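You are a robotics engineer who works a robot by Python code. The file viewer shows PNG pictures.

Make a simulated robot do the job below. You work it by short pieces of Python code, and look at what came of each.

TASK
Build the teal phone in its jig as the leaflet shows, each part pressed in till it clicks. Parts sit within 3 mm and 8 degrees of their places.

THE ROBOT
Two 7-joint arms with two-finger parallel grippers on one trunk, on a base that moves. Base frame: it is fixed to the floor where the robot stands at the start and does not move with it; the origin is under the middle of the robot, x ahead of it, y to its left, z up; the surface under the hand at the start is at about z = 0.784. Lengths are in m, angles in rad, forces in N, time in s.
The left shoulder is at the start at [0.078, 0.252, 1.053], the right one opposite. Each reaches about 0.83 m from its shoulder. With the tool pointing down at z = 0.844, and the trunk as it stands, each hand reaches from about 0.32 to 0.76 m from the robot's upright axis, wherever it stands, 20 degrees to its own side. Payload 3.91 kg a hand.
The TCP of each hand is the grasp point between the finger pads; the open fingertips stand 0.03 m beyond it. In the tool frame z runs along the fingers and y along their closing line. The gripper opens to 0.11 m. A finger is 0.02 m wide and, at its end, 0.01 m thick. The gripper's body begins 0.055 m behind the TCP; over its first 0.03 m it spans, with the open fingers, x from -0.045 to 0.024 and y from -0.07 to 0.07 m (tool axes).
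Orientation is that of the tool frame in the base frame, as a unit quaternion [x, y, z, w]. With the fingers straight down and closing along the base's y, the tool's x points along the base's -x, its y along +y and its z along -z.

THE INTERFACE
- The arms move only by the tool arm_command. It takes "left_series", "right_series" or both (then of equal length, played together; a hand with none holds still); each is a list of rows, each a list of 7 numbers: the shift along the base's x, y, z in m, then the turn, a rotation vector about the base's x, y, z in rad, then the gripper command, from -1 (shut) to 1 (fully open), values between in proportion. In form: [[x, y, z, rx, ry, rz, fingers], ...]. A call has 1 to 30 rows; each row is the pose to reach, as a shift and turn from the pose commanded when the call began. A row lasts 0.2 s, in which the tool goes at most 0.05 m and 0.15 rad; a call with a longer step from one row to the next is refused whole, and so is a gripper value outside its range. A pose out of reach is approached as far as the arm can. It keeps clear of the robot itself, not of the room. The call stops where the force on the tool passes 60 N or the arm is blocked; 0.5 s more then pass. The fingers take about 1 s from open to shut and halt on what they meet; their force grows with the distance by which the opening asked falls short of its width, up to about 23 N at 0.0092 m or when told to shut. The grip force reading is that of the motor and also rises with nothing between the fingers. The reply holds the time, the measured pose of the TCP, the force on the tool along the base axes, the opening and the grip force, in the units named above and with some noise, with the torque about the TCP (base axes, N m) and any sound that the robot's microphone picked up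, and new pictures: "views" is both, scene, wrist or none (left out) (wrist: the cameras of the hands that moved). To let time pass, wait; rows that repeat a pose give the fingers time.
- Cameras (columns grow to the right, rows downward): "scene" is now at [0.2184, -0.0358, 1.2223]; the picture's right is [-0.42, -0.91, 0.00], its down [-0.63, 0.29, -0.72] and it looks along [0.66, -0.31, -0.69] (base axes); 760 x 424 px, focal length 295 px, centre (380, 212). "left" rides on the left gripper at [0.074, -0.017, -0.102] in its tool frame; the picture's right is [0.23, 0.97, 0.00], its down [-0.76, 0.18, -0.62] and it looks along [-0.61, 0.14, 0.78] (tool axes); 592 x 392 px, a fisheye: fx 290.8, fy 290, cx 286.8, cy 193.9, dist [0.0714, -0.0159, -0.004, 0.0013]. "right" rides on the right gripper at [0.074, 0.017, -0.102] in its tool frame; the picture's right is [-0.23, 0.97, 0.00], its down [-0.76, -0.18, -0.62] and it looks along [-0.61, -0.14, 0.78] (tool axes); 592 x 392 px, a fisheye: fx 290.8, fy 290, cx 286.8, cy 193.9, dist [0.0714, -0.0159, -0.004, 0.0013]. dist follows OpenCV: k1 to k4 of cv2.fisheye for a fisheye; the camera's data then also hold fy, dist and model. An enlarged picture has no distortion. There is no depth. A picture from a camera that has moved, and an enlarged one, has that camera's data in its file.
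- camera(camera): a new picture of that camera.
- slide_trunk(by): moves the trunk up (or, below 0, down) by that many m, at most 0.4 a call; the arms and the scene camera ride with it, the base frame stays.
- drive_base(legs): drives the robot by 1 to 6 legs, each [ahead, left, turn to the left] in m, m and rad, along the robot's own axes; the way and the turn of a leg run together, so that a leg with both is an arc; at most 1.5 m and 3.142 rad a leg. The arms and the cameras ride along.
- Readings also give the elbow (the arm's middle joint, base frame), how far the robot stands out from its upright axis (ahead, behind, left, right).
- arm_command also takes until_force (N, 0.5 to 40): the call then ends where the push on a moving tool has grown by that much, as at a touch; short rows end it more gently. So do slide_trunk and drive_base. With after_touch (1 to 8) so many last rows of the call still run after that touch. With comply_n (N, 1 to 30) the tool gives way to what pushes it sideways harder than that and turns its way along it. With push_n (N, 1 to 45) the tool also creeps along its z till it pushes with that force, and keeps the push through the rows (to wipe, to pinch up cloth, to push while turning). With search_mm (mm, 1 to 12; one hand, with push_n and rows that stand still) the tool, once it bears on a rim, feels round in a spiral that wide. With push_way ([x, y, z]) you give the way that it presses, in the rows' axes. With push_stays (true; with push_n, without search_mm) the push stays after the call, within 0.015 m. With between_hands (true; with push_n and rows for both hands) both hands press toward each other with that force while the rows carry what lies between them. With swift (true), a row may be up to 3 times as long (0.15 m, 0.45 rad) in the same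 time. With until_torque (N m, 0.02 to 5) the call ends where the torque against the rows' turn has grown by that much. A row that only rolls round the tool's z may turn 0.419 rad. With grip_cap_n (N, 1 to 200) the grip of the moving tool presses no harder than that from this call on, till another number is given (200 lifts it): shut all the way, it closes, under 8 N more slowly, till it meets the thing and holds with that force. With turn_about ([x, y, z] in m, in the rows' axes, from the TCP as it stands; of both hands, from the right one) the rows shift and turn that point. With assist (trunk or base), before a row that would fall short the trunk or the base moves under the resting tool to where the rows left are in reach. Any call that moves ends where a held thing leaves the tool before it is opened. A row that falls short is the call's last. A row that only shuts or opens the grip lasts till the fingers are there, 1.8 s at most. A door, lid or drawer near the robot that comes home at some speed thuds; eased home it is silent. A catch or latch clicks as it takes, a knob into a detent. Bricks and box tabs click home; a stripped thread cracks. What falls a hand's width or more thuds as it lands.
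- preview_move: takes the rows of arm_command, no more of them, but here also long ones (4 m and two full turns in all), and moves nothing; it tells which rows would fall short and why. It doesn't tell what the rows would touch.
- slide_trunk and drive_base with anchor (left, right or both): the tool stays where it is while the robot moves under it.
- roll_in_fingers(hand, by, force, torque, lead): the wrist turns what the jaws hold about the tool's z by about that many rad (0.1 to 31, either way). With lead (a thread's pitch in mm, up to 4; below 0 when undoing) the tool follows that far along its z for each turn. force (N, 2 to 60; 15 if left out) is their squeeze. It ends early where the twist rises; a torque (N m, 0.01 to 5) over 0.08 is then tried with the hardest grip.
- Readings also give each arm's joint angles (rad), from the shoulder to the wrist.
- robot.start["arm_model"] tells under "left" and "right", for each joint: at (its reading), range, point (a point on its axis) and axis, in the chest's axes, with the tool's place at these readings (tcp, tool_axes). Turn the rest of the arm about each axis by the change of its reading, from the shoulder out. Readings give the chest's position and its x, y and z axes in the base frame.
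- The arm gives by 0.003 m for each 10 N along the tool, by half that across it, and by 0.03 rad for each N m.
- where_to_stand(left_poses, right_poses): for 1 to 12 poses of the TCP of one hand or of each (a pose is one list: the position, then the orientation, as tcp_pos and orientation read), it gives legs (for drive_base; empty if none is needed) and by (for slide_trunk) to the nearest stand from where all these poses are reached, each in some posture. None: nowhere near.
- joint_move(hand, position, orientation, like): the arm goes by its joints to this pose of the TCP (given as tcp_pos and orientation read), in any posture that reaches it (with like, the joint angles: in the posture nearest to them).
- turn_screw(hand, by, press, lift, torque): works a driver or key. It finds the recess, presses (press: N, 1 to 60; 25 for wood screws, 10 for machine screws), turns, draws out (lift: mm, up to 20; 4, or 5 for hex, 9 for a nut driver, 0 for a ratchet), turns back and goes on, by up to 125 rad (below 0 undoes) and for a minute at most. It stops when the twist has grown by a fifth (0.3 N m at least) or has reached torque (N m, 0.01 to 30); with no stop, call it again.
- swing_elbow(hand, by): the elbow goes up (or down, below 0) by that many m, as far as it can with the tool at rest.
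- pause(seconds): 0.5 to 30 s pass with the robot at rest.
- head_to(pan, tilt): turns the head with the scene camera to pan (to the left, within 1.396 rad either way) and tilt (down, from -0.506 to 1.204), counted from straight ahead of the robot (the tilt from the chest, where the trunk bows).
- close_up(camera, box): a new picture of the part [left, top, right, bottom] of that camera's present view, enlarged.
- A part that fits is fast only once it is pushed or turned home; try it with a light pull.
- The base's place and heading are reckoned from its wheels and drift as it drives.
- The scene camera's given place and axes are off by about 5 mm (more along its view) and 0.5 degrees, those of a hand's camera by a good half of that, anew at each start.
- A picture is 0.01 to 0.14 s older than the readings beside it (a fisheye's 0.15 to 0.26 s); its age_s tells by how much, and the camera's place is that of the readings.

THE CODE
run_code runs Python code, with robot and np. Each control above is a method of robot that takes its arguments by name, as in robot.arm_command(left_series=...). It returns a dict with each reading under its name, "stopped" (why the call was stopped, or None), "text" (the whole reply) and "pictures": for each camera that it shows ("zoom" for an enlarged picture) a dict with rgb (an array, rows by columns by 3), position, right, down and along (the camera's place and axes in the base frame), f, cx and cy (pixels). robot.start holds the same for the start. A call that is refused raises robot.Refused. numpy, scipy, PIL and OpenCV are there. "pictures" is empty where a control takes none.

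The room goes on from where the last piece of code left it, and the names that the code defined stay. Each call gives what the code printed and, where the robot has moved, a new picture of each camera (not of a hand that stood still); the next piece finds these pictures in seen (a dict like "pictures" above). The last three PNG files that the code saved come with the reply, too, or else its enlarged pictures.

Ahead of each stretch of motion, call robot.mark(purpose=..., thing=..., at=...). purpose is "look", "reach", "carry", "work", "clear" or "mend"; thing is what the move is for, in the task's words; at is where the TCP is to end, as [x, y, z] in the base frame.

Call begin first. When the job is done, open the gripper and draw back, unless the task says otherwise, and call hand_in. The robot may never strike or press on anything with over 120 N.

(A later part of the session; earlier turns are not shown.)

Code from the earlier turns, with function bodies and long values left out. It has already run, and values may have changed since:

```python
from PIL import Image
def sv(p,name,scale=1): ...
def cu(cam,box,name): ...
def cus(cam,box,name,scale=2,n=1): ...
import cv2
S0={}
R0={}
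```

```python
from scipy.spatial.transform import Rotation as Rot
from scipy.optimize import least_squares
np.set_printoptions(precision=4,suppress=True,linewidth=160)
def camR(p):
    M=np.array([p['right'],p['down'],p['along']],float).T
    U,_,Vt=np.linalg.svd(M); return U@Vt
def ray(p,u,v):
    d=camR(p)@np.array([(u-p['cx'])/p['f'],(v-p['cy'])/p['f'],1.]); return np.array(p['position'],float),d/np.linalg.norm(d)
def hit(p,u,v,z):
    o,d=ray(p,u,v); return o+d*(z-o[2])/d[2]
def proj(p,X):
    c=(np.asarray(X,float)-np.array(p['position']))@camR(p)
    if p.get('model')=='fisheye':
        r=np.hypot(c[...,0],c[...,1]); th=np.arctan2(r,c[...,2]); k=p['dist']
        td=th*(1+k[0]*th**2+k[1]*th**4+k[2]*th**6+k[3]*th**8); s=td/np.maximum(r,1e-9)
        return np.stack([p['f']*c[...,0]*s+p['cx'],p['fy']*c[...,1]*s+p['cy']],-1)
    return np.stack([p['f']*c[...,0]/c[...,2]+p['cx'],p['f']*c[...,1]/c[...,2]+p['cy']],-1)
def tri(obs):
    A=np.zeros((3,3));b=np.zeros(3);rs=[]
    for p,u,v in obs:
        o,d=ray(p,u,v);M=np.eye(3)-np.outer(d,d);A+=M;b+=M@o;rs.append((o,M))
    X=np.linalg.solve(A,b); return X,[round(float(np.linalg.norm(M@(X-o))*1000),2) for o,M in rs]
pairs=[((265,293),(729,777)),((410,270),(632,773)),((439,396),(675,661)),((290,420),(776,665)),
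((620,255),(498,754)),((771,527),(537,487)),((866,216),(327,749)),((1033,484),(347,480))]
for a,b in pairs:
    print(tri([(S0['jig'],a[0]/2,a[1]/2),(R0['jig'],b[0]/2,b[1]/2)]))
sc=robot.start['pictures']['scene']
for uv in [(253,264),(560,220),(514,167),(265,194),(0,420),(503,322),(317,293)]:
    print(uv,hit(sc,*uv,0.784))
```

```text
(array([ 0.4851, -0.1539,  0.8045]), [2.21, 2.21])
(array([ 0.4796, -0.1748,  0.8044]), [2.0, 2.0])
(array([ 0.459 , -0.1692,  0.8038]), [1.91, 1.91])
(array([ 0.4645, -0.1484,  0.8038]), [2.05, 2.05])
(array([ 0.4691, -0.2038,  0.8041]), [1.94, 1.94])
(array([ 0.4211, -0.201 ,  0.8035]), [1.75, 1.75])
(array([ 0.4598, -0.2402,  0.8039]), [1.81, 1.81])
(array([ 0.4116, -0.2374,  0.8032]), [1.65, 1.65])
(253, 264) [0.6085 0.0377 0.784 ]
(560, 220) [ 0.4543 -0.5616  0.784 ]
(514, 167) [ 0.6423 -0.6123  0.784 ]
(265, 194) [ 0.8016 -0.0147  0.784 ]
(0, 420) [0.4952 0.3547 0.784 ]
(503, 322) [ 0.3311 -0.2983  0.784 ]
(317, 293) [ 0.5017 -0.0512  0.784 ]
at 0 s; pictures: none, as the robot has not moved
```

```python
TH=np.radians(-14.5)
def axes(th): return np.array([np.cos(th),np.sin(th),0]),np.array([-np.sin(th),np.cos(th),0])
EA,EB=axes(TH)
def ortho(ps,c,z,w,h,res=0.0002,th=None,grid=0.01,name=None):
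    # picture: up = +a (ahead), right = -b ; centre c ; w,h metres
    if isinstance(ps,dict): ps=[ps]
    ea,eb=axes(TH if th is None else th)
    W,H=int(round(w/res)),int(round(h/res))
    uu,vv=np.meshgrid((np.arange(W)-W/2)*res,(np.arange(H)-H/2)*res)
    X=np.array([c[0],c[1],z])-uu[...,None]*eb-vv[...,None]*ea
    out=np.zeros((H,W,3),np.float32);best=np.full((H,W),-1.)
    for p in ps:
        q=proj(p,X).astype(np.float32);hh,ww=p['rgb'].shape[:2]
        m=np.minimum(np.minimum(q[...,0],ww-1-q[...,0]),np.minimum(q[...,1],hh-1-q[...,1]))
        im=cv2.remap(np.asarray(p['rgb'],np.float32),q[...,0],q[...,1],cv2.INTER_CUBIC)
        s=(m>best)&(m>0);out[s]=im[s];best[s]=m[s]
    out=np.clip(out,0,255).astype(np.uint8)
    if name:
        o=out.copy()
        if grid:
            n=int(w/2/grid)
            for i in range(-n,n+1):
                x=int(round(W/2+i*grid/res));cv2.line(o,(x,0),(x,8),(255,255,0),1);cv2.line(o,(x,H-8),(x,H),(255,255,0),1)
                cv2.putText(o,'%g'%round(i*grid*1000,1),(x-10,20),0,0.35,(255,255,0),1)
            n=int(h/2/grid)
            for i in range(-n,n+1):
                y=int(round(H/2-i*grid/res));cv2.line(o,(0,y),(8,y),(255,255,0),1);cv2.line(o,(W-8,y),(W,y),(255,255,0),1)
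                cv2.putText(o,'%g'%round(i*grid*1000,1),(10,y+4),0,0.35,(255,255,0),1)
        Image.fromarray(o).save(name)
    return out
def grab(cam,box,n=1):
    acc=[]
    for i in range(n):
        r=robot.close_up(camera=cam,box=[int(round(b)) for b in box]); p=r['pictures']['zoom']; acc.append(p['rgb'].astype(np.float32))
    p=dict(p); p['rgb']=np.mean(acc,0); p['cam']=cam; p['rd']={k:v for k,v in r.items() if k not in('pictures','text')}; return p
ST=[grab('scene',[x,y,x+126,y+70],2) for x,y in [(245,175),(245,205),(345,165),(345,195),(440,160),(440,180),(345,240),(345,275),(385,240),(385,270)]]
print(ST[0]['rd'])
ortho(ST,[0.58,-0.27],0.798,0.70,0.38,res=0.0005,grid=0.05,name='a.png');
RT=[grab('right',[x,y,x+100,y+100],2) for x,y in [(140,100),(140,140),(220,100),(220,140),(300,100),(300,140),(380,140),(460,110),(330,0),(410,0)]]
print(RT[0]['rgb'].shape,RT[0]['f'])
ortho(RT,[0.58,-0.27],0.798,0.70,0.38,res=0.0005,grid=0.05,name='b.png');
```

```text
{'stopped': None, '6.03 times; it has an f, cx and cy of its own': ''}
(592, 592, 3) 1490.5
at 0 s; pictures: a.png, b.png
```

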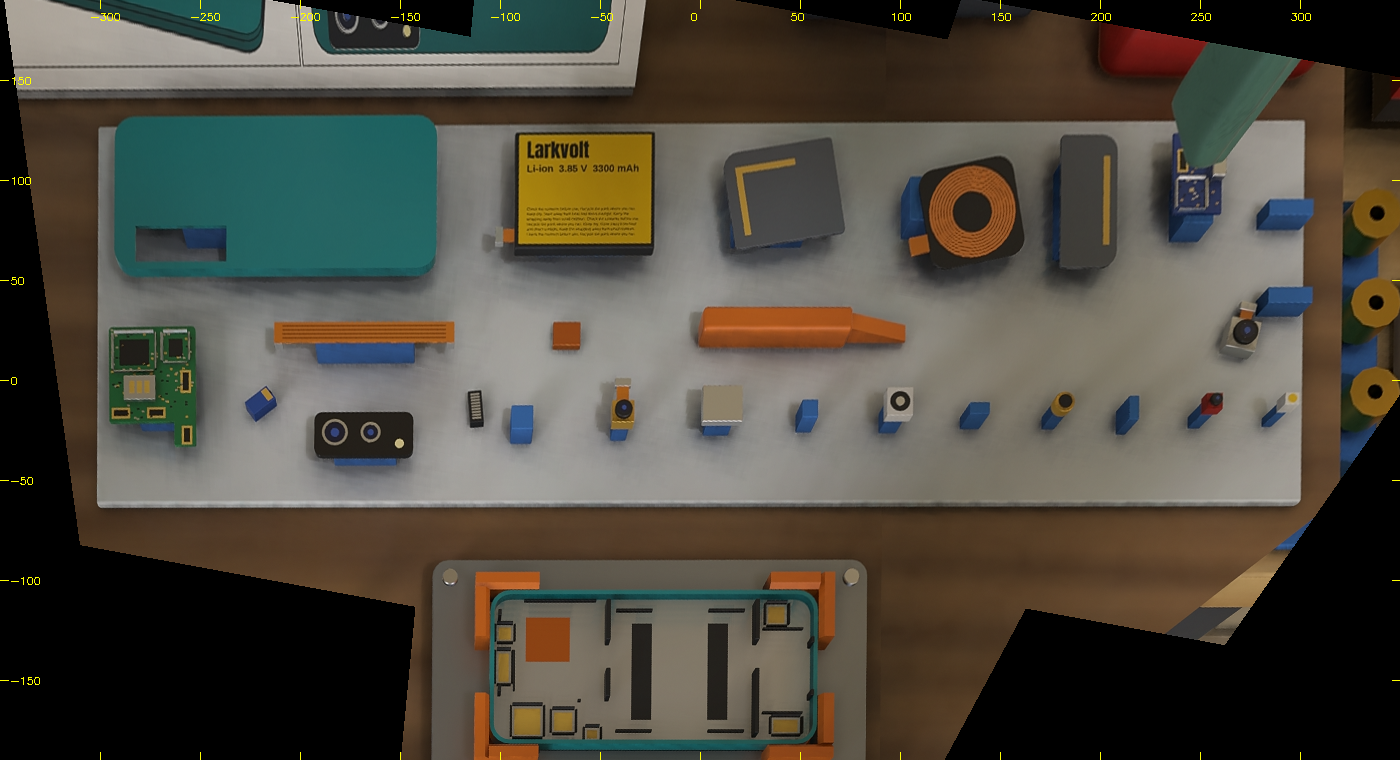

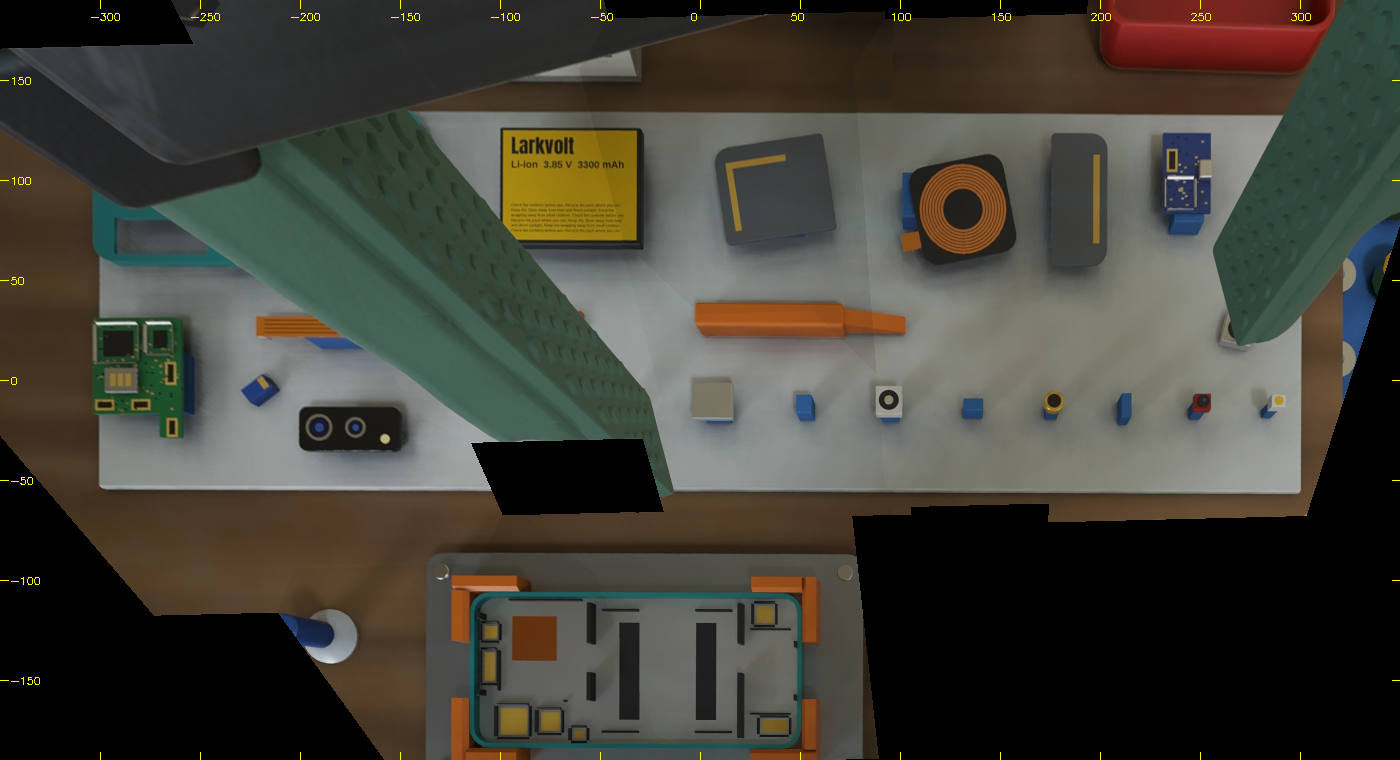

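```python
F1=cus('scene',[475,90,615,185],'a.png',n=2)
F2=cus('right',[95,140,215,280],'b.png',n=2,scale=1.5)
F3=cus('right',[380,90,520,230],'c.png',n=2,scale=1.5)
for i in range(5):
    r=robot.camera(camera='right'); p=r['pictures']['right']; print(p['position'],p['right'],p['along'],r.get('right_tcp_pos'))
print(r['text'])
```

```text
[ 0.3719 -0.3435  1.1271] [ 0.2262  0.9741 -0.0005] [ 0.6093 -0.1419 -0.7801] None
[ 0.3719 -0.3435  1.1271] [ 0.2262  0.9741 -0.0005] [ 0.6093 -0.1419 -0.7801] None
[ 0.3719 -0.3435  1.1271] [ 0.2262  0.9741 -0.0005] [ 0.6093 -0.1419 -0.7801] None
[ 0.3719 -0.3435  1.1271] [ 0.2262  0.9741 -0.0005] [ 0.6093 -0.1419 -0.7801] None
[ 0.3719 -0.3435  1.1271] [ 0.2262  0.9741 -0.0005] [ 0.6093 -0.1419 -0.7801] None
taken
at 0 s; pictures: a.png, b.png, c.png
```

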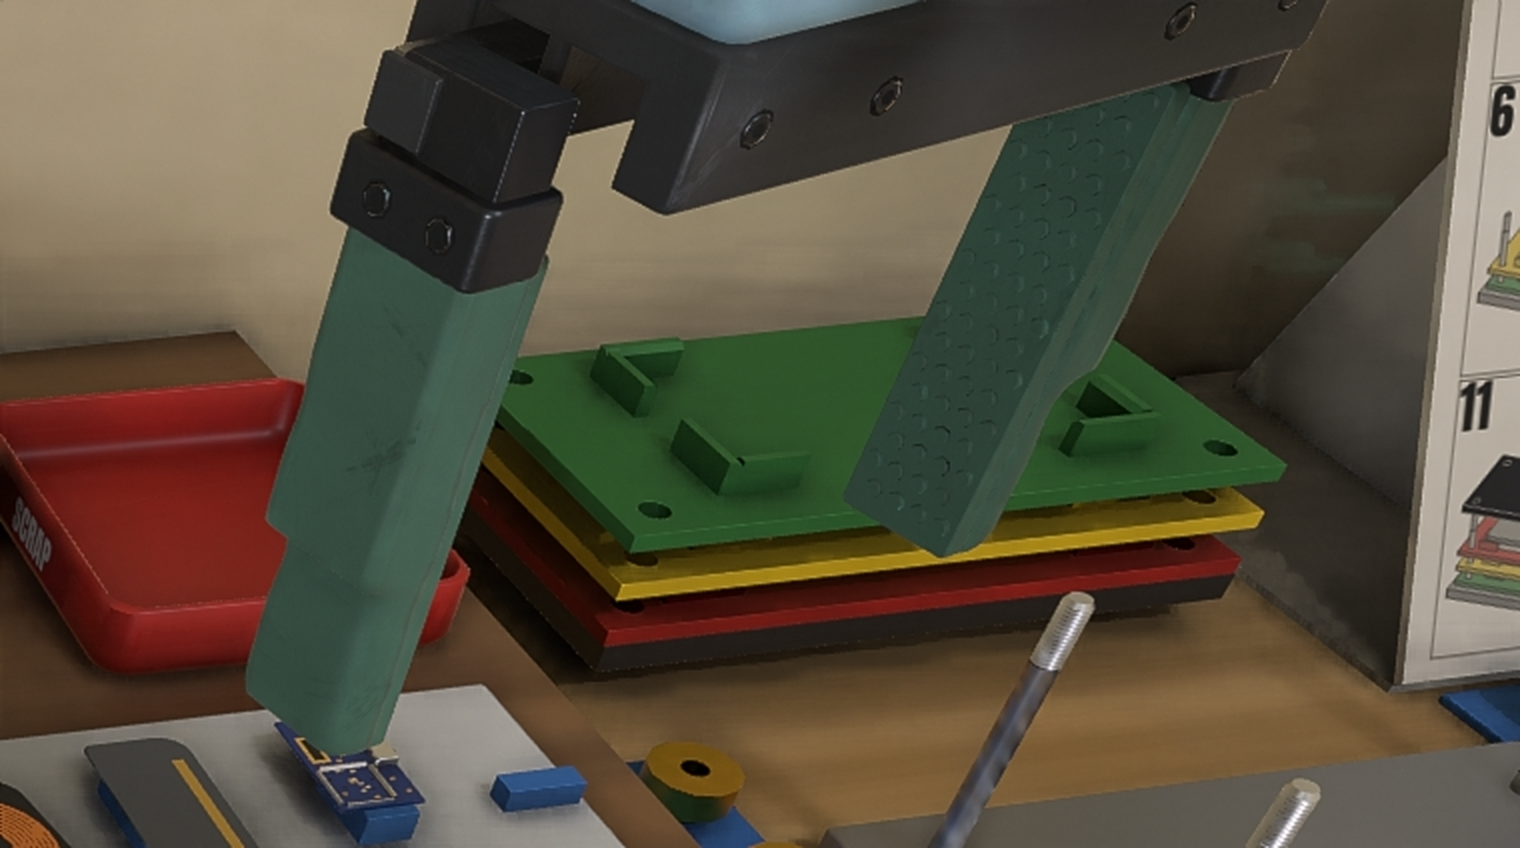

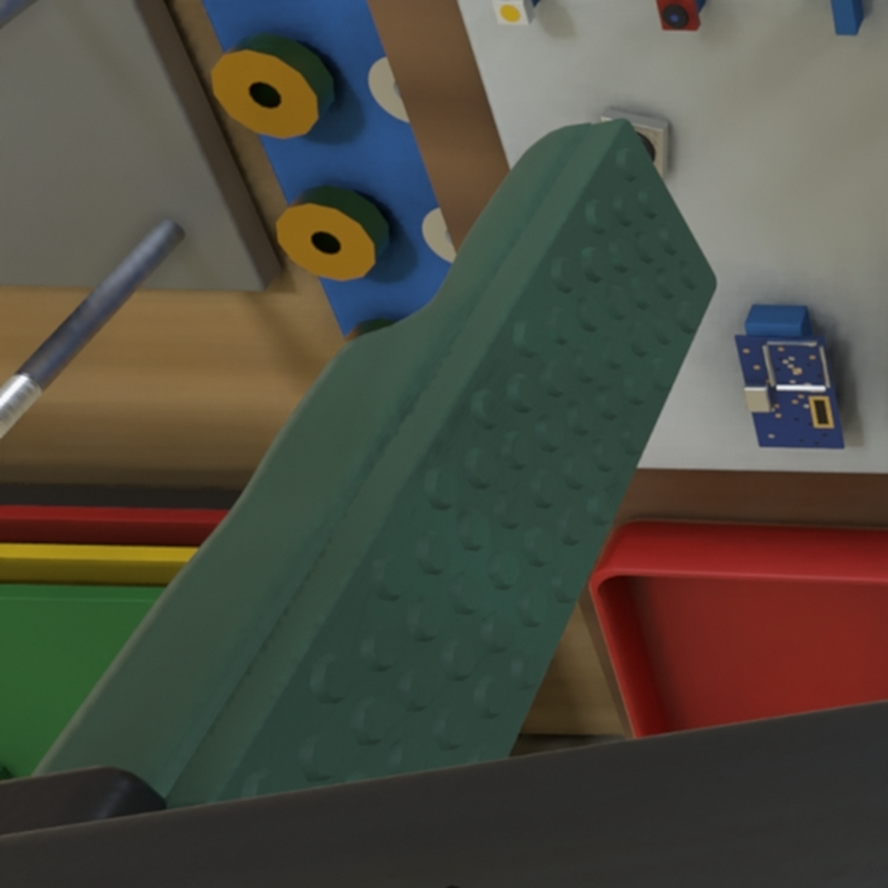

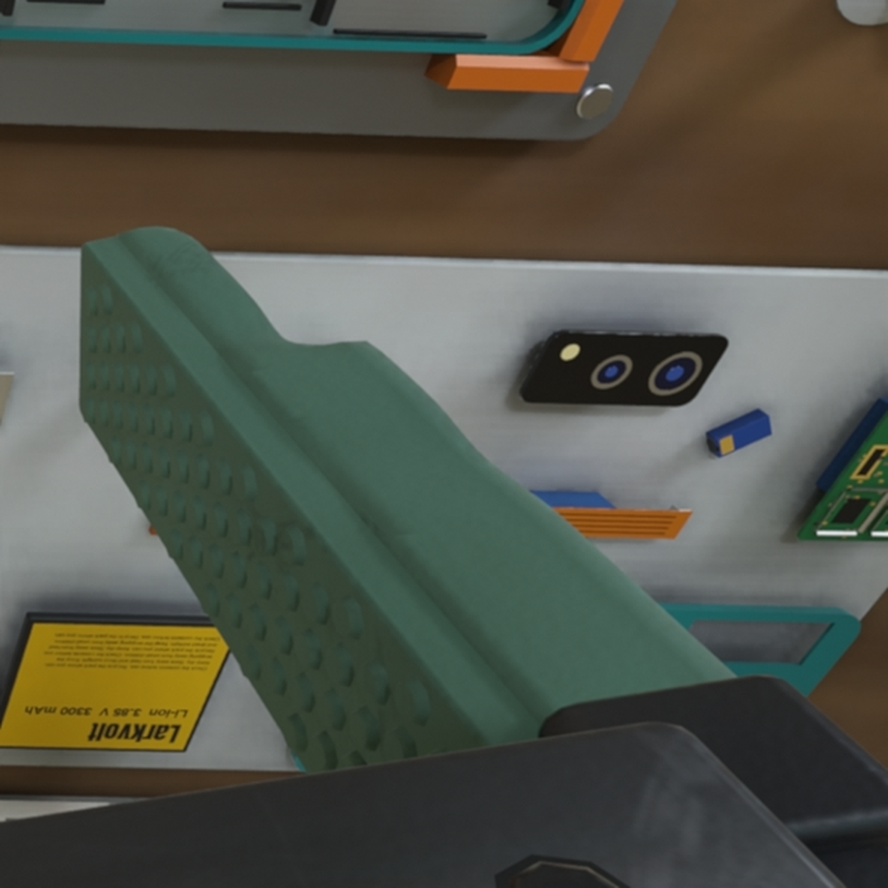

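```python
st=robot.start
for h in ['left','right']:
    p=st['pictures'][h]; R=Rot.from_quat(st[h+'_orientation']).as_matrix()
    print(h,R.T@(p['position']-np.array(st[h+'_tcp_pos'])),R.T@camR(p), np.diag([-1,1,-1])@camR(p))
R=np.diag([-1.,1,-1]);t=np.array(st['right_tcp_pos'])
for P,s,y in [(F2,1.5,-0.055),(F3,1.5,0.055),(F1,2,-0.055),(F1,2,0.055)]:
    print([proj(P,t+R@np.array([x,y,0.03]))*s for x in (0.01,-0.01)])
C0=np.array([0.58,-0.27,0])
def T(u,a,z): return C0+EA*a/1000-EB*u/1000+np.array([0,0,z])
def Rtool(yaw,pitch=0.,roll=0.):
    return (Rot.from_euler('z',TH+np.radians(yaw))*Rot.from_matrix(np.diag([-1.,1,-1]))*Rot.from_euler('y',np.radians(pitch))*Rot.from_euler('x',np.radians(roll)))
pts={'cover':(-212,88,90),'cover2':(-212,88,-90),'main':(-275,0,0),'sub':(240,100,0),'flash':(285,-15,0),'bat':(-60,92,0),'bat90':(-60,92,90),'ph1':(-90,-175,0),'ph2':(45,-175,0),'ph3':(-90,-175,90),'ph4':(45,-175,-90),'ph5':(45,-175,90)}
for k,(u,a,yw) in pts.items():
    X=T(u,a,0.83);Rr=Rtool(yw)
    rv=(Rr*Rot.from_matrix(R).inv()).as_rotvec()
    r=robot.preview_move(right_series=[list(X+[0,0,0.06]-t)+list(rv)+[0],list(X-t)+list(rv)+[0]])
    print(k,X,r['text'])
r=robot.where_to_stand(right_poses=[list(T(u,a,0.83))+list(Rtool(yw).as_quat()) for u,a,yw in pts.values()]);print(r['text'])
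```

```text
left [ 0.0748 -0.0165 -0.1002] [[ 0.2274 -0.7623 -0.606 ]
 [ 0.9738  0.178   0.1416]
 [-0.0001 -0.6223  0.7828]] [[ 0.2274 -0.761  -0.6076]
 [ 0.9738  0.178   0.1416]
 [ 0.0004 -0.6238  0.7816]]
right [ 0.0737  0.0173 -0.1003] [[-0.2262 -0.7574 -0.6125]
 [ 0.9741 -0.1762 -0.1419]
 [-0.0004 -0.6287  0.7776]] [[-0.2262 -0.7599 -0.6094]
 [ 0.9741 -0.1762 -0.1419]
 [ 0.0005 -0.6257  0.7801]]
[array([664.3031, 118.1453]), array([752.489, 282.578])]
[array([ 60.6825, 258.099 ]), array([ 59.9386, 421.6129])]
[array([895.2113, 563.8879]), array([793.8999, 503.0082])]
[array([347.7145, 738.6318]), array([256.0259, 666.7322])]
cover [ 0.7183 -0.0868  0.83  ] right hand would fall short: row 1, 2 (row 1: joint 2 at its end (1 is at the shoulder); short by 0.18 m and 0.576 rad; the last pose is in reach with the trunk moved by -0.15 m; with assist the robot looks for a place from which the rows are in reach)
cover2 [ 0.7183 -0.0868  0.83  ] right hand would fall short: row 1, 2 (row 1: joint 2 at its end (1 is at the shoulder); short by 0.181 m and 0.785 rad; the last pose is in reach with the trunk moved by -0.15 m; with assist the robot looks for a place from which the rows are in reach)
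main [ 0.6489 -0.0038  0.83  ] right hand would fall short: row 1, 2 (row 1: joint 2 at its end (1 is at the shoulder); short by 0.198 m and 0.105 rad; another posture of the arm reaches the last pose; with assist the robot looks for a place from which the rows are in reach)
sub [ 0.6167 -0.5274  0.83  ] every row is in reach
flash [ 0.4941 -0.5422  0.83  ] every row is in reach
bat [ 0.6841 -0.2349  0.83  ] right hand would fall short: row 1, 2 (row 1: joint 2 at its end (1 is at the shoulder); short by 0.057 m and 0.052 rad; another posture of the arm reaches the last pose; with assist the robot looks for a place from which the rows are in reach)
bat90 [ 0.6841 -0.2349  0.83  ] right hand would fall short: row 1, 2 (row 1: joint 2 at its end (1 is at the shoulder); short by 0.057 m and 0.244 rad; another posture of the arm reaches the last pose; with assist the robot looks for a place from which the rows are in reach)
ph1 [ 0.4331 -0.1391  0.83  ] every row is in reach
ph2 [ 0.3993 -0.2698  0.83  ] every row is in reach
ph3 [ 0.4331 -0.1391  0.83  ] every row is in reach
ph4 [ 0.3993 -0.2698  0.83  ] every row is in reach
ph5 [ 0.3993 -0.2698  0.83  ] every row is in reach
legs: [[0.0, 0.0, 0.524]]
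by: -0.2
at 0 s; pictures: scene
```

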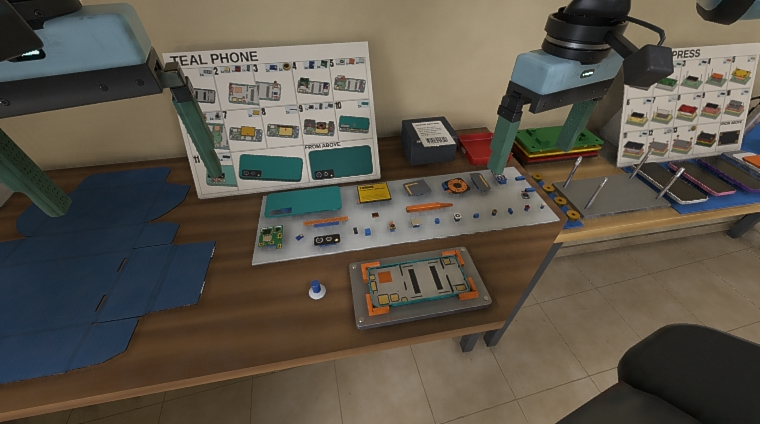

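```python
SJ=[grab('scene',[x,y,x+126,y+70],4) for x,y in [(345,240),(345,265),(375,240),(375,265)]]
RJ=[grab('right',[x,y,x+80,y+80],4) for x,y in [(320,0),(380,0),(435,0),(320,25),(380,25),(430,25)]]
print([p['f'] for p in RJ])
PC=T(-27,-145,0)
ortho(SJ,PC,0.8038,0.19,0.105,res=0.000125,grid=0.01,name='a.png');
ortho(RJ,PC,0.8038,0.19,0.105,res=0.000125,grid=0.01,name='b.png');
LJ=[grab('left',[x,y,x+70,y+70],2) for x,y in [(40,0),(100,0)]]
ortho(LJ,PC,0.8038,0.19,0.105,res=0.000125,grid=0.01,name='c.png');
```

```text
[1516.1, 1335.8, 1055.0, 1656.3, 1475.6, 1173.6]
at 0 s; pictures: a.png, b.png, c.png
```

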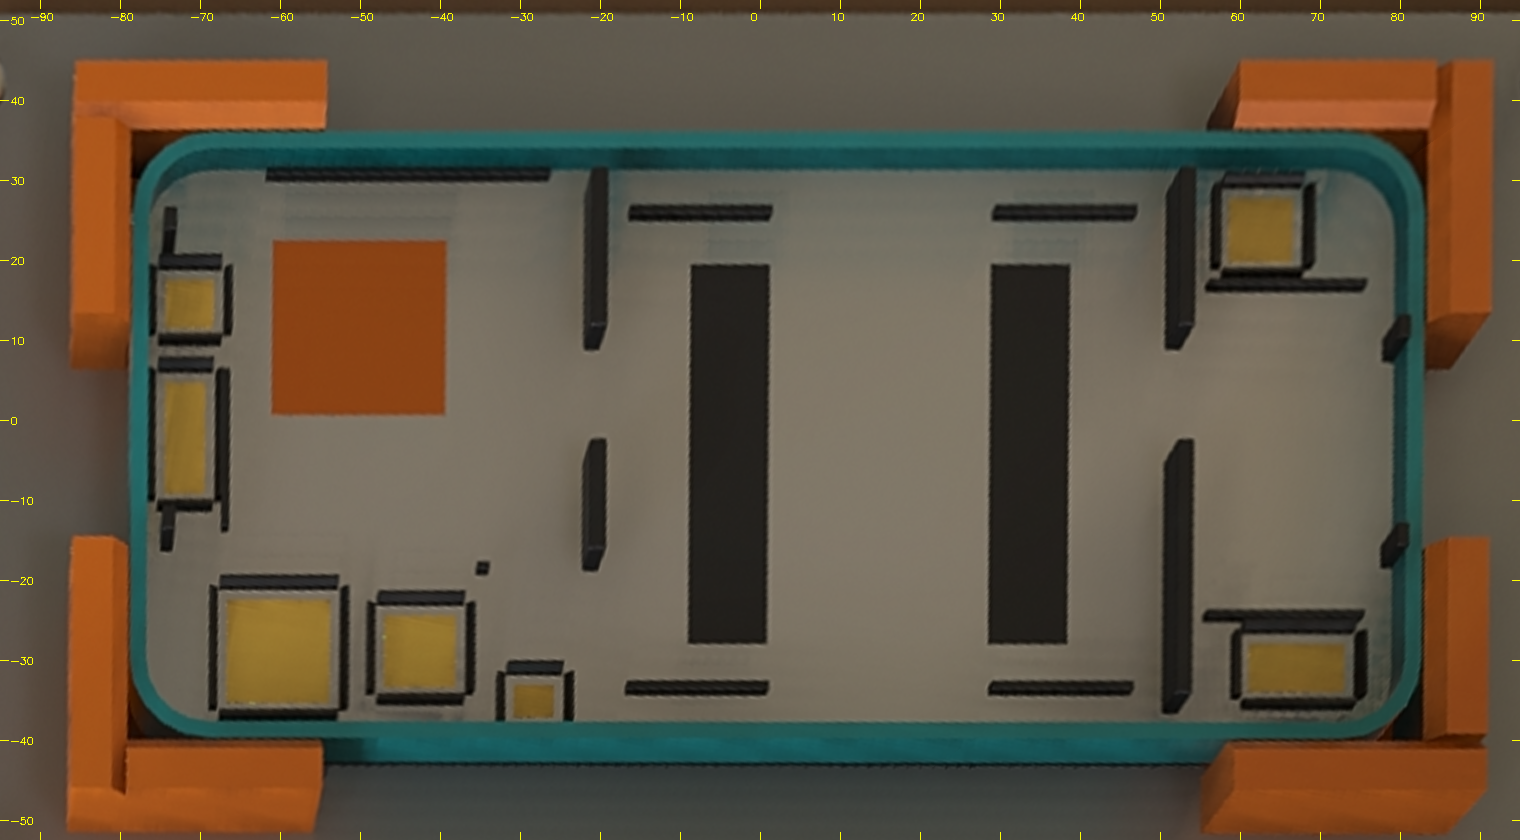

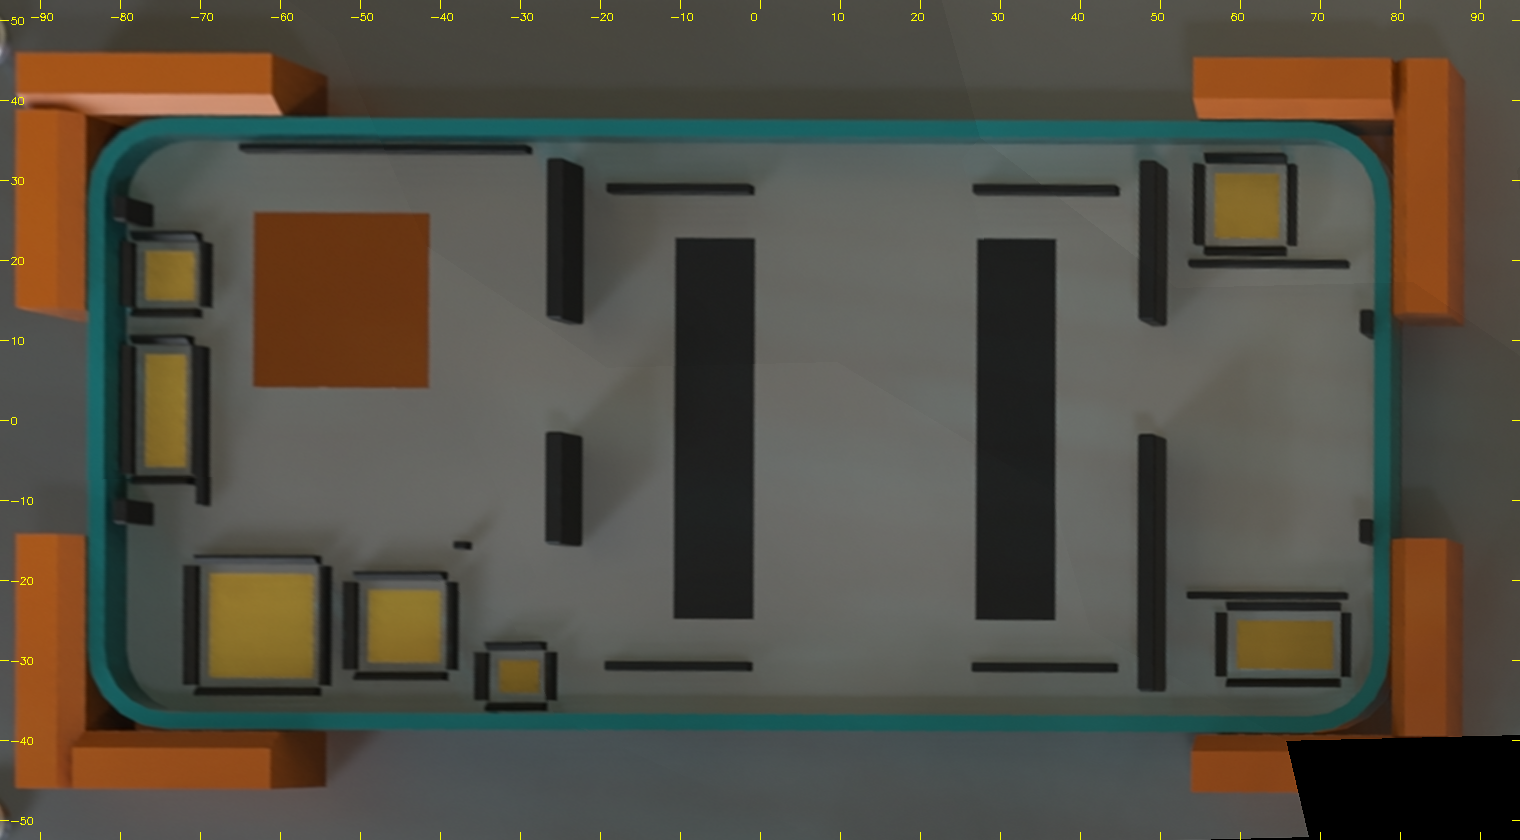

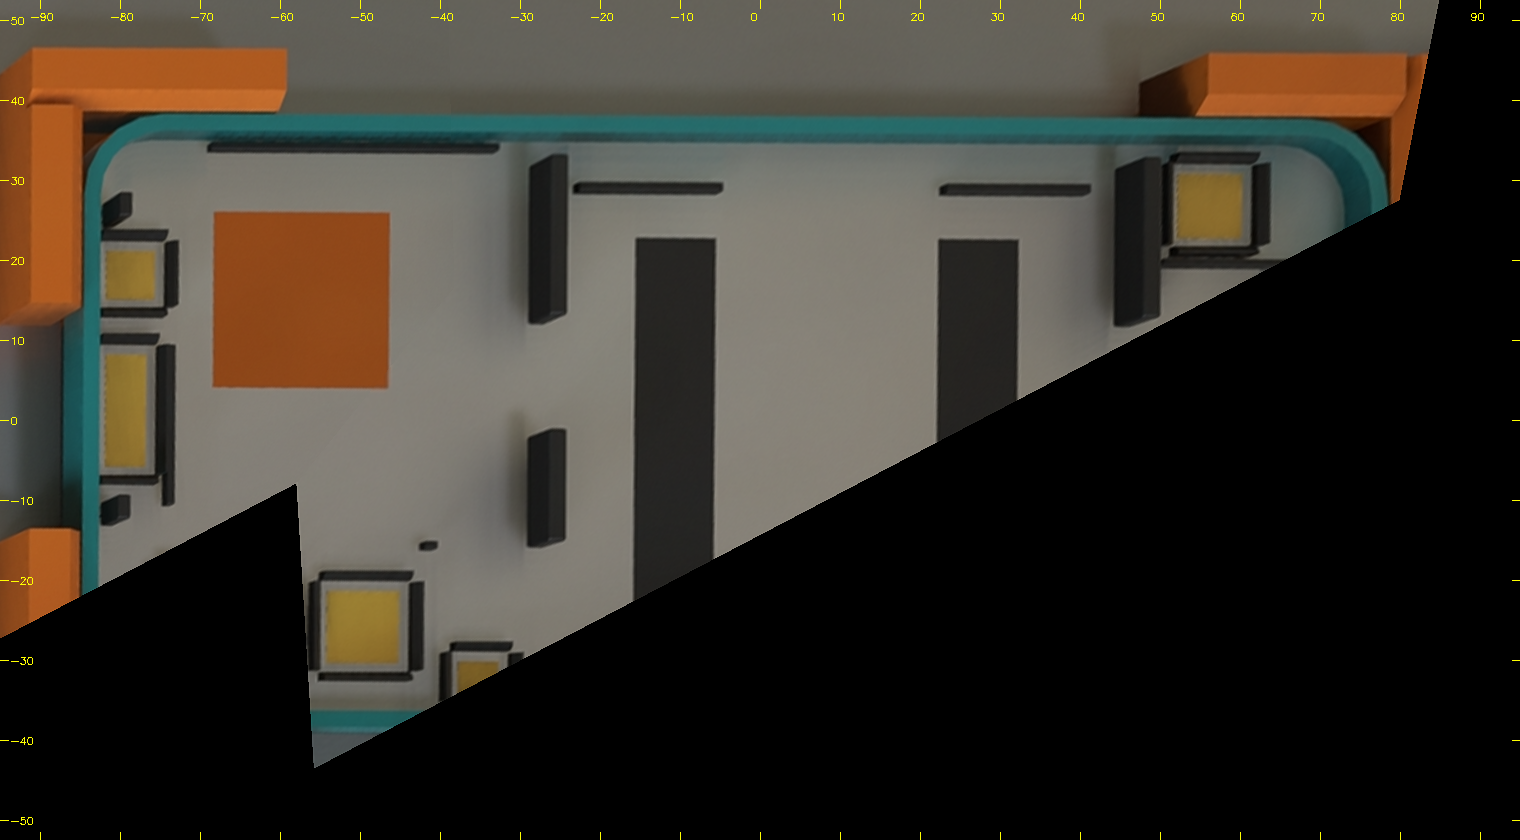

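```python
AM=robot.start['arm_model']
def fk(h,q):
    m=AM[h];Rm=np.eye(3);tt=np.zeros(3);pts=[]
    for i in range(7):
        p=np.array(m['point'][i]);ax=np.array(m['axis'][i]);ax=ax/np.linalg.norm(ax)
        pts.append(Rm@p+tt)
        Ri=Rot.from_rotvec(ax*(q[i]-m['at'][i])).as_matrix()
        tt=Rm@(p-Ri@p)+tt;Rm=Rm@Ri
    return Rm@np.array(m['tcp'])+tt,Rm@np.array(m['tool_axes']).T,pts
CP=np.array(st['chest position']);CR=np.array(st['chest axes']).T
x,Rq,_=fk('right',AM['right']['at']);print(CP+CR@x,CR@Rq)
def ik(h,X,Rr,q0,cp=CP,cr=CR,w=0.01):
    rg=np.array(AM[h]['range'])
    def f(q):
        x,Rq,_=fk(h,q)
        return np.r_[(cp+cr@x-X)*10,(Rot.from_matrix(cr@Rq)*Rr.inv()).as_rotvec()*3,w*(q-q0),0.05*np.maximum(0,0.3-(q-rg[:,0])),0.05*np.maximum(0,0.3-(rg[:,1]-q))]
    s=least_squares(f,np.clip(q0,rg[:,0]+.02,rg[:,1]-.02),bounds=(rg[:,0]+.01,rg[:,1]-.01))
    return s.x,np.linalg.norm(s.fun[:6]),cp+cr@fk(h,s.x)[2][3]
q0=np.array([2.3,0.6,1.2,1.4,1.3,-1.9,1.6])
for sh in [(0.06,0.08)]:
    cp=CP+np.array([sh[0],sh[1],0])
    for k,(u,a,yw) in pts.items():
        for y2 in (-90,0,90):
            q,e,el=ik('right',T(u,a,0.83),Rtool(y2),q0+np.array([0,0,0,0,0,0,-np.radians(y2)]),cp)
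            print(k,y2,q.round(2),round(e,3),el.round(2))
```

```text
[ 0.4449 -0.3605  1.0263] [[-1.     -0.0002  0.0006]
 [-0.0002  1.      0.    ]
 [-0.0006  0.     -1.    ]]
cover -90 [ 1.8   0.25 -0.93  1.03  0.98 -1.83  2.41] 0.0 [ 0.45 -0.23  0.96]
cover 0 [ 1.8   0.25 -0.92  1.03  0.98 -1.83  0.84] 0.0 [ 0.45 -0.23  0.96]
cover 90 [ 1.8   0.25 -0.92  1.03  0.98 -1.83 -0.73] 0.0 [ 0.45 -0.23  0.96]
cover2 -90 [ 1.8   0.25 -0.93  1.03  0.98 -1.83  2.41] 0.0 [ 0.45 -0.23  0.96]
cover2 0 [ 1.8   0.25 -0.92  1.03  0.98 -1.83  0.84] 0.0 [ 0.45 -0.23  0.96]
cover2 90 [ 1.8   0.25 -0.92  1.03  0.98 -1.83 -0.73] 0.0 [ 0.45 -0.23  0.96]
main -90 [ 1.78  0.25 -1.09  1.34  1.13 -1.84  2.77] 0.0 [ 0.45 -0.23  0.95]
main 0 [ 1.81  0.26 -1.13  1.34  1.16 -1.82  1.21] 0.0 [ 0.45 -0.23  0.96]
main 90 [ 1.81  0.26 -1.13  1.34  1.16 -1.82 -0.36] 0.0 [ 0.45 -0.23  0.96]
sub -90 [ 1.57  0.93 -0.49  0.95  0.94 -1.82  1.58] 0.0 [ 0.33 -0.43  0.96]
sub 0 [ 1.57  0.93 -0.49  0.95  0.94 -1.82  0.01] 0.0 [ 0.33 -0.43  0.96]
sub 90 [ 1.57  0.93 -0.49  0.95  0.94 -1.82 -1.56] 0.0 [ 0.33 -0.43  0.96]
flash -90 [ 0.86  1.28 -0.06  1.48  1.26 -1.77  1.75] 0.0 [ 0.19 -0.49  0.97]
flash 0 [ 0.86  1.28 -0.06  1.48  1.26 -1.77  0.18] 0.0 [ 0.19 -0.49  0.97]
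flash 90 [ 0.86  1.28 -0.06  1.48  1.26 -1.77 -1.39] 0.0 [ 0.19 -0.49  0.97]
bat -90 [ 1.72  0.63 -0.91  1.27  1.11 -1.83  2.3 ] 0.0 [ 0.4  -0.35  0.95]
bat 0 [ 1.72  0.62 -0.91  1.27  1.11 -1.83  0.73] 0.0 [ 0.4  -0.35  0.95]
bat 90 [ 1.72  0.62 -0.91  1.27  1.11 -1.83 -0.84] 0.0 [ 0.4  -0.35  0.95]
bat90 -90 [ 1.72  0.63 -0.91  1.27  1.11 -1.83  2.3 ] 0.0 [ 0.4  -0.35  0.95]
bat90 0 [ 1.72  0.62 -0.91  1.27  1.11 -1.83  0.73] 0.0 [ 0.4  -0.35  0.95]
bat90 90 [ 1.72  0.62 -0.91  1.27  1.11 -1.83 -0.84] 0.0 [ 0.4  -0.35  0.95]
ph1 -90 [ 1.29  0.83 -0.73  2.34  1.26 -2.    2.99] 0.195 [ 0.31 -0.41  0.89]
ph1 0 [ 1.59  0.93 -1.08  2.37  1.37 -1.82  1.59] 0.0 [ 0.33 -0.42  0.95]
ph1 90 [ 1.59  0.93 -1.08  2.37  1.37 -1.82  0.02] 0.0 [ 0.33 -0.42  0.95]
ph2 -90 [ 0.83  1.3  -0.27  2.43  1.39 -1.77  2.74] 0.0 [ 0.19 -0.49  0.97]
ph2 0 [ 0.83  1.3  -0.28  2.43  1.39 -1.76  1.17] 0.0 [ 0.19 -0.49  0.97]
ph2 90 [ 0.83  1.3  -0.28  2.43  1.39 -1.76 -0.4 ] 0.0 [ 0.19 -0.49  0.97]
ph3 -90 [ 1.29  0.83 -0.73  2.34  1.26 -2.    2.99] 0.195 [ 0.31 -0.41  0.89]
ph3 0 [ 1.59  0.93 -1.08  2.37  1.37 -1.82  1.59] 0.0 [ 0.33 -0.42  0.95]
ph3 90 [ 1.59  0.93 -1.08  2.37  1.37 -1.82  0.02] 0.0 [ 0.33 -0.42  0.95]
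ph4 -90 [ 0.83  1.3  -0.27  2.43  1.39 -1.77  2.74] 0.0 [ 0.19 -0.49  0.97]
ph4 0 [ 0.83  1.3  -0.28  2.43  1.39 -1.76  1.17] 0.0 [ 0.19 -0.49  0.97]
ph4 90 [ 0.83  1.3  -0.28  2.43  1.39 -1.76 -0.4 ] 0.0 [ 0.19 -0.49  0.97]
ph5 -90 [ 0.83  1.3  -0.27  2.43  1.39 -1.77  2.74] 0.0 [ 0.19 -0.49  0.97]
ph5 0 [ 0.83  1.3  -0.28  2.43  1.39 -1.76  1.17] 0.0 [ 0.19 -0.49  0.97]
ph5 90 [ 0.83  1.3  -0.28  2.43  1.39 -1.76 -0.4 ] 0.0 [ 0.19 -0.49  0.97]
at 0 s; pictures: none, as the robot has not moved
```

```python
print(hit(sc,470,348,0),hit(sc,492,345,0))
LT=[grab('left',[x,y,x+98,y+98],2) for x,y in [(0,30),(70,50),(160,100),(0,90)]]
robot.mark(purpose='reach',thing='parts of the teal phone on the mat',at=[0.485,-0.29,1.026])
r=robot.drive_base(legs=[[0.04,0.07,0]]);print(r['text']);last=r
p=cus('scene',[200,20,440,200],'a.png')
```

```text
[ 0.5035 -0.5704  0.    ] [ 0.4754 -0.6592  0.    ]
clock: 1.6
left_tcp_pos: [0.5412, 0.1431, 1.0865]
left_orientation: [0.001, 1.0, 0.0, 0.001]
left_contact_force: [0.1, -1.1, -0.4]
left_torque: [-0.01, -0.01, 0.02]
left_grip_width: 0.1096
left_grasp_force: 0.0
left_joint angles: [2.436, 0.33, -1.292, 1.499, -1.302, 1.953, -1.88]
left_elbow: [0.4271, 0.4006, 1.1551]
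right_tcp_pos: [0.486, -0.289, 1.026]
right_orientation: [0.001, 1.0, 0.0, -0.002]
right_contact_force: [-0.2, -0.3, -1.1]
right_torque: [0.0, 0.0, -0.01]
right_grip_width: 0.1101
right_grasp_force: 0.1
right_joint angles: [0.171, 2.168, 0.588, 1.923, 2.119, -1.482, 0.62]
right_elbow: [0.2187, -0.4466, 1.2287]
trunk travel left (down, up): [-0.315, 0.199]
robot x, y, heading: [0.0362, 0.0697, -0.007]
stands out: [0.547, 0.313, 0.406, 0.598]
chest position: [0.1027, 0.0707, 1.0634]
chest axes: [[0.8403, -0.0016, -0.5421], [0.0018, 1.0, -0.0003], [0.5421, -0.0007, 0.8403]]
head pan, tilt: [-0.435, 0.761]
at 2 s; pictures: scene, right, left, a.png
```

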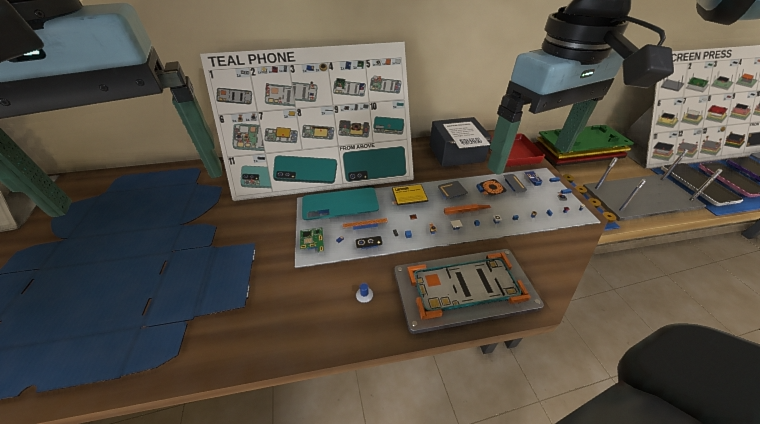

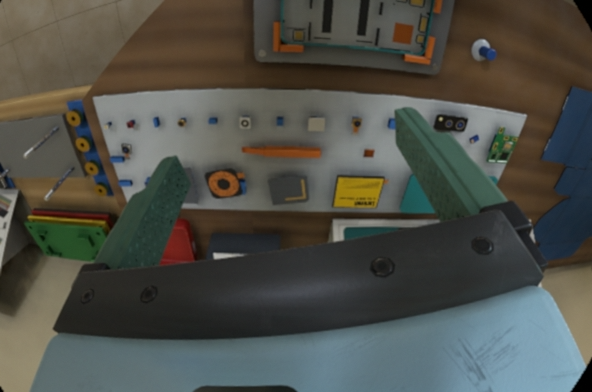

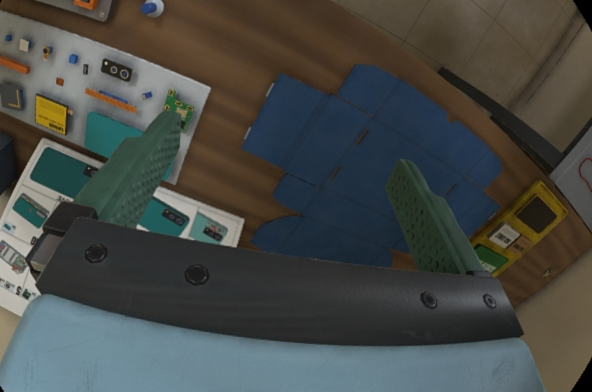

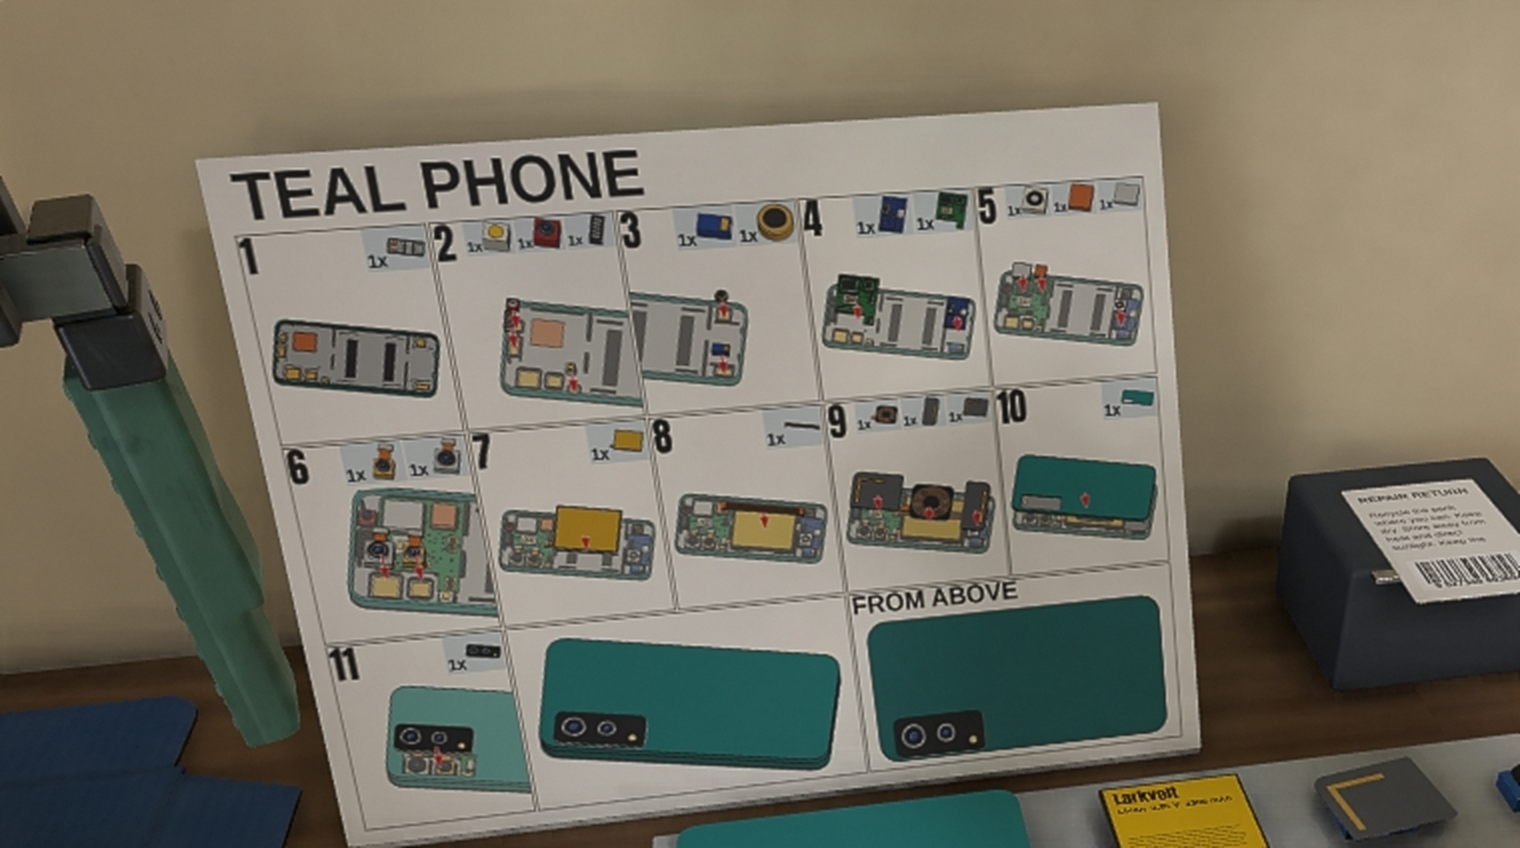

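```python
LEAF=[grab('scene',[x,y,x+126,y+70],2) for x in (200,295) for y in (50,95,135)]
p=cus('scene',[210,105,300,155],'a.png',scale=1.6)
ST2=[grab('scene',[x,y,x+126,y+70],3) for x,y in [(285,175),(285,205),(380,165),(380,195),(475,160),(475,180),(390,240),(390,275),(425,240),(425,270)]]
RT2=[grab('right',[x,y,x+90,y+90],2) for x,y in [(85,90),(85,130),(160,80),(160,130),(235,80),(235,130),(310,80),(310,130),(385,130),(420,90),(450,100),(250,0),(320,0),(380,0)]]
ortho(ST2,[0.58,-0.27],0.806,0.70,0.38,res=0.0005,grid=0.05,name='b.png');
ortho(RT2,[0.58,-0.27],0.806,0.70,0.38,res=0.0005,grid=0.05,name='c.png');
for p in (ST[0],ST2[0],RT[0],RT2[0]): print(p['position'],p['right'],p['along'])
```

```text
[ 0.2184 -0.0358  1.2223] [-0.4215 -0.9068  0.    ] [ 0.6564 -0.3051 -0.6899]
[0.2591 0.0357 1.2223] [-0.423  -0.9061  0.0004] [ 0.6558 -0.3064 -0.69  ]
[ 0.3719 -0.3435  1.1271] [ 0.2262  0.9741 -0.0005] [ 0.6093 -0.1419 -0.7801]
[ 0.4127 -0.2714  1.1284] [ 0.2301  0.9732 -0.0001] [ 0.6066 -0.1436 -0.7819]
at 2 s; pictures: a.png, b.png, c.png
```

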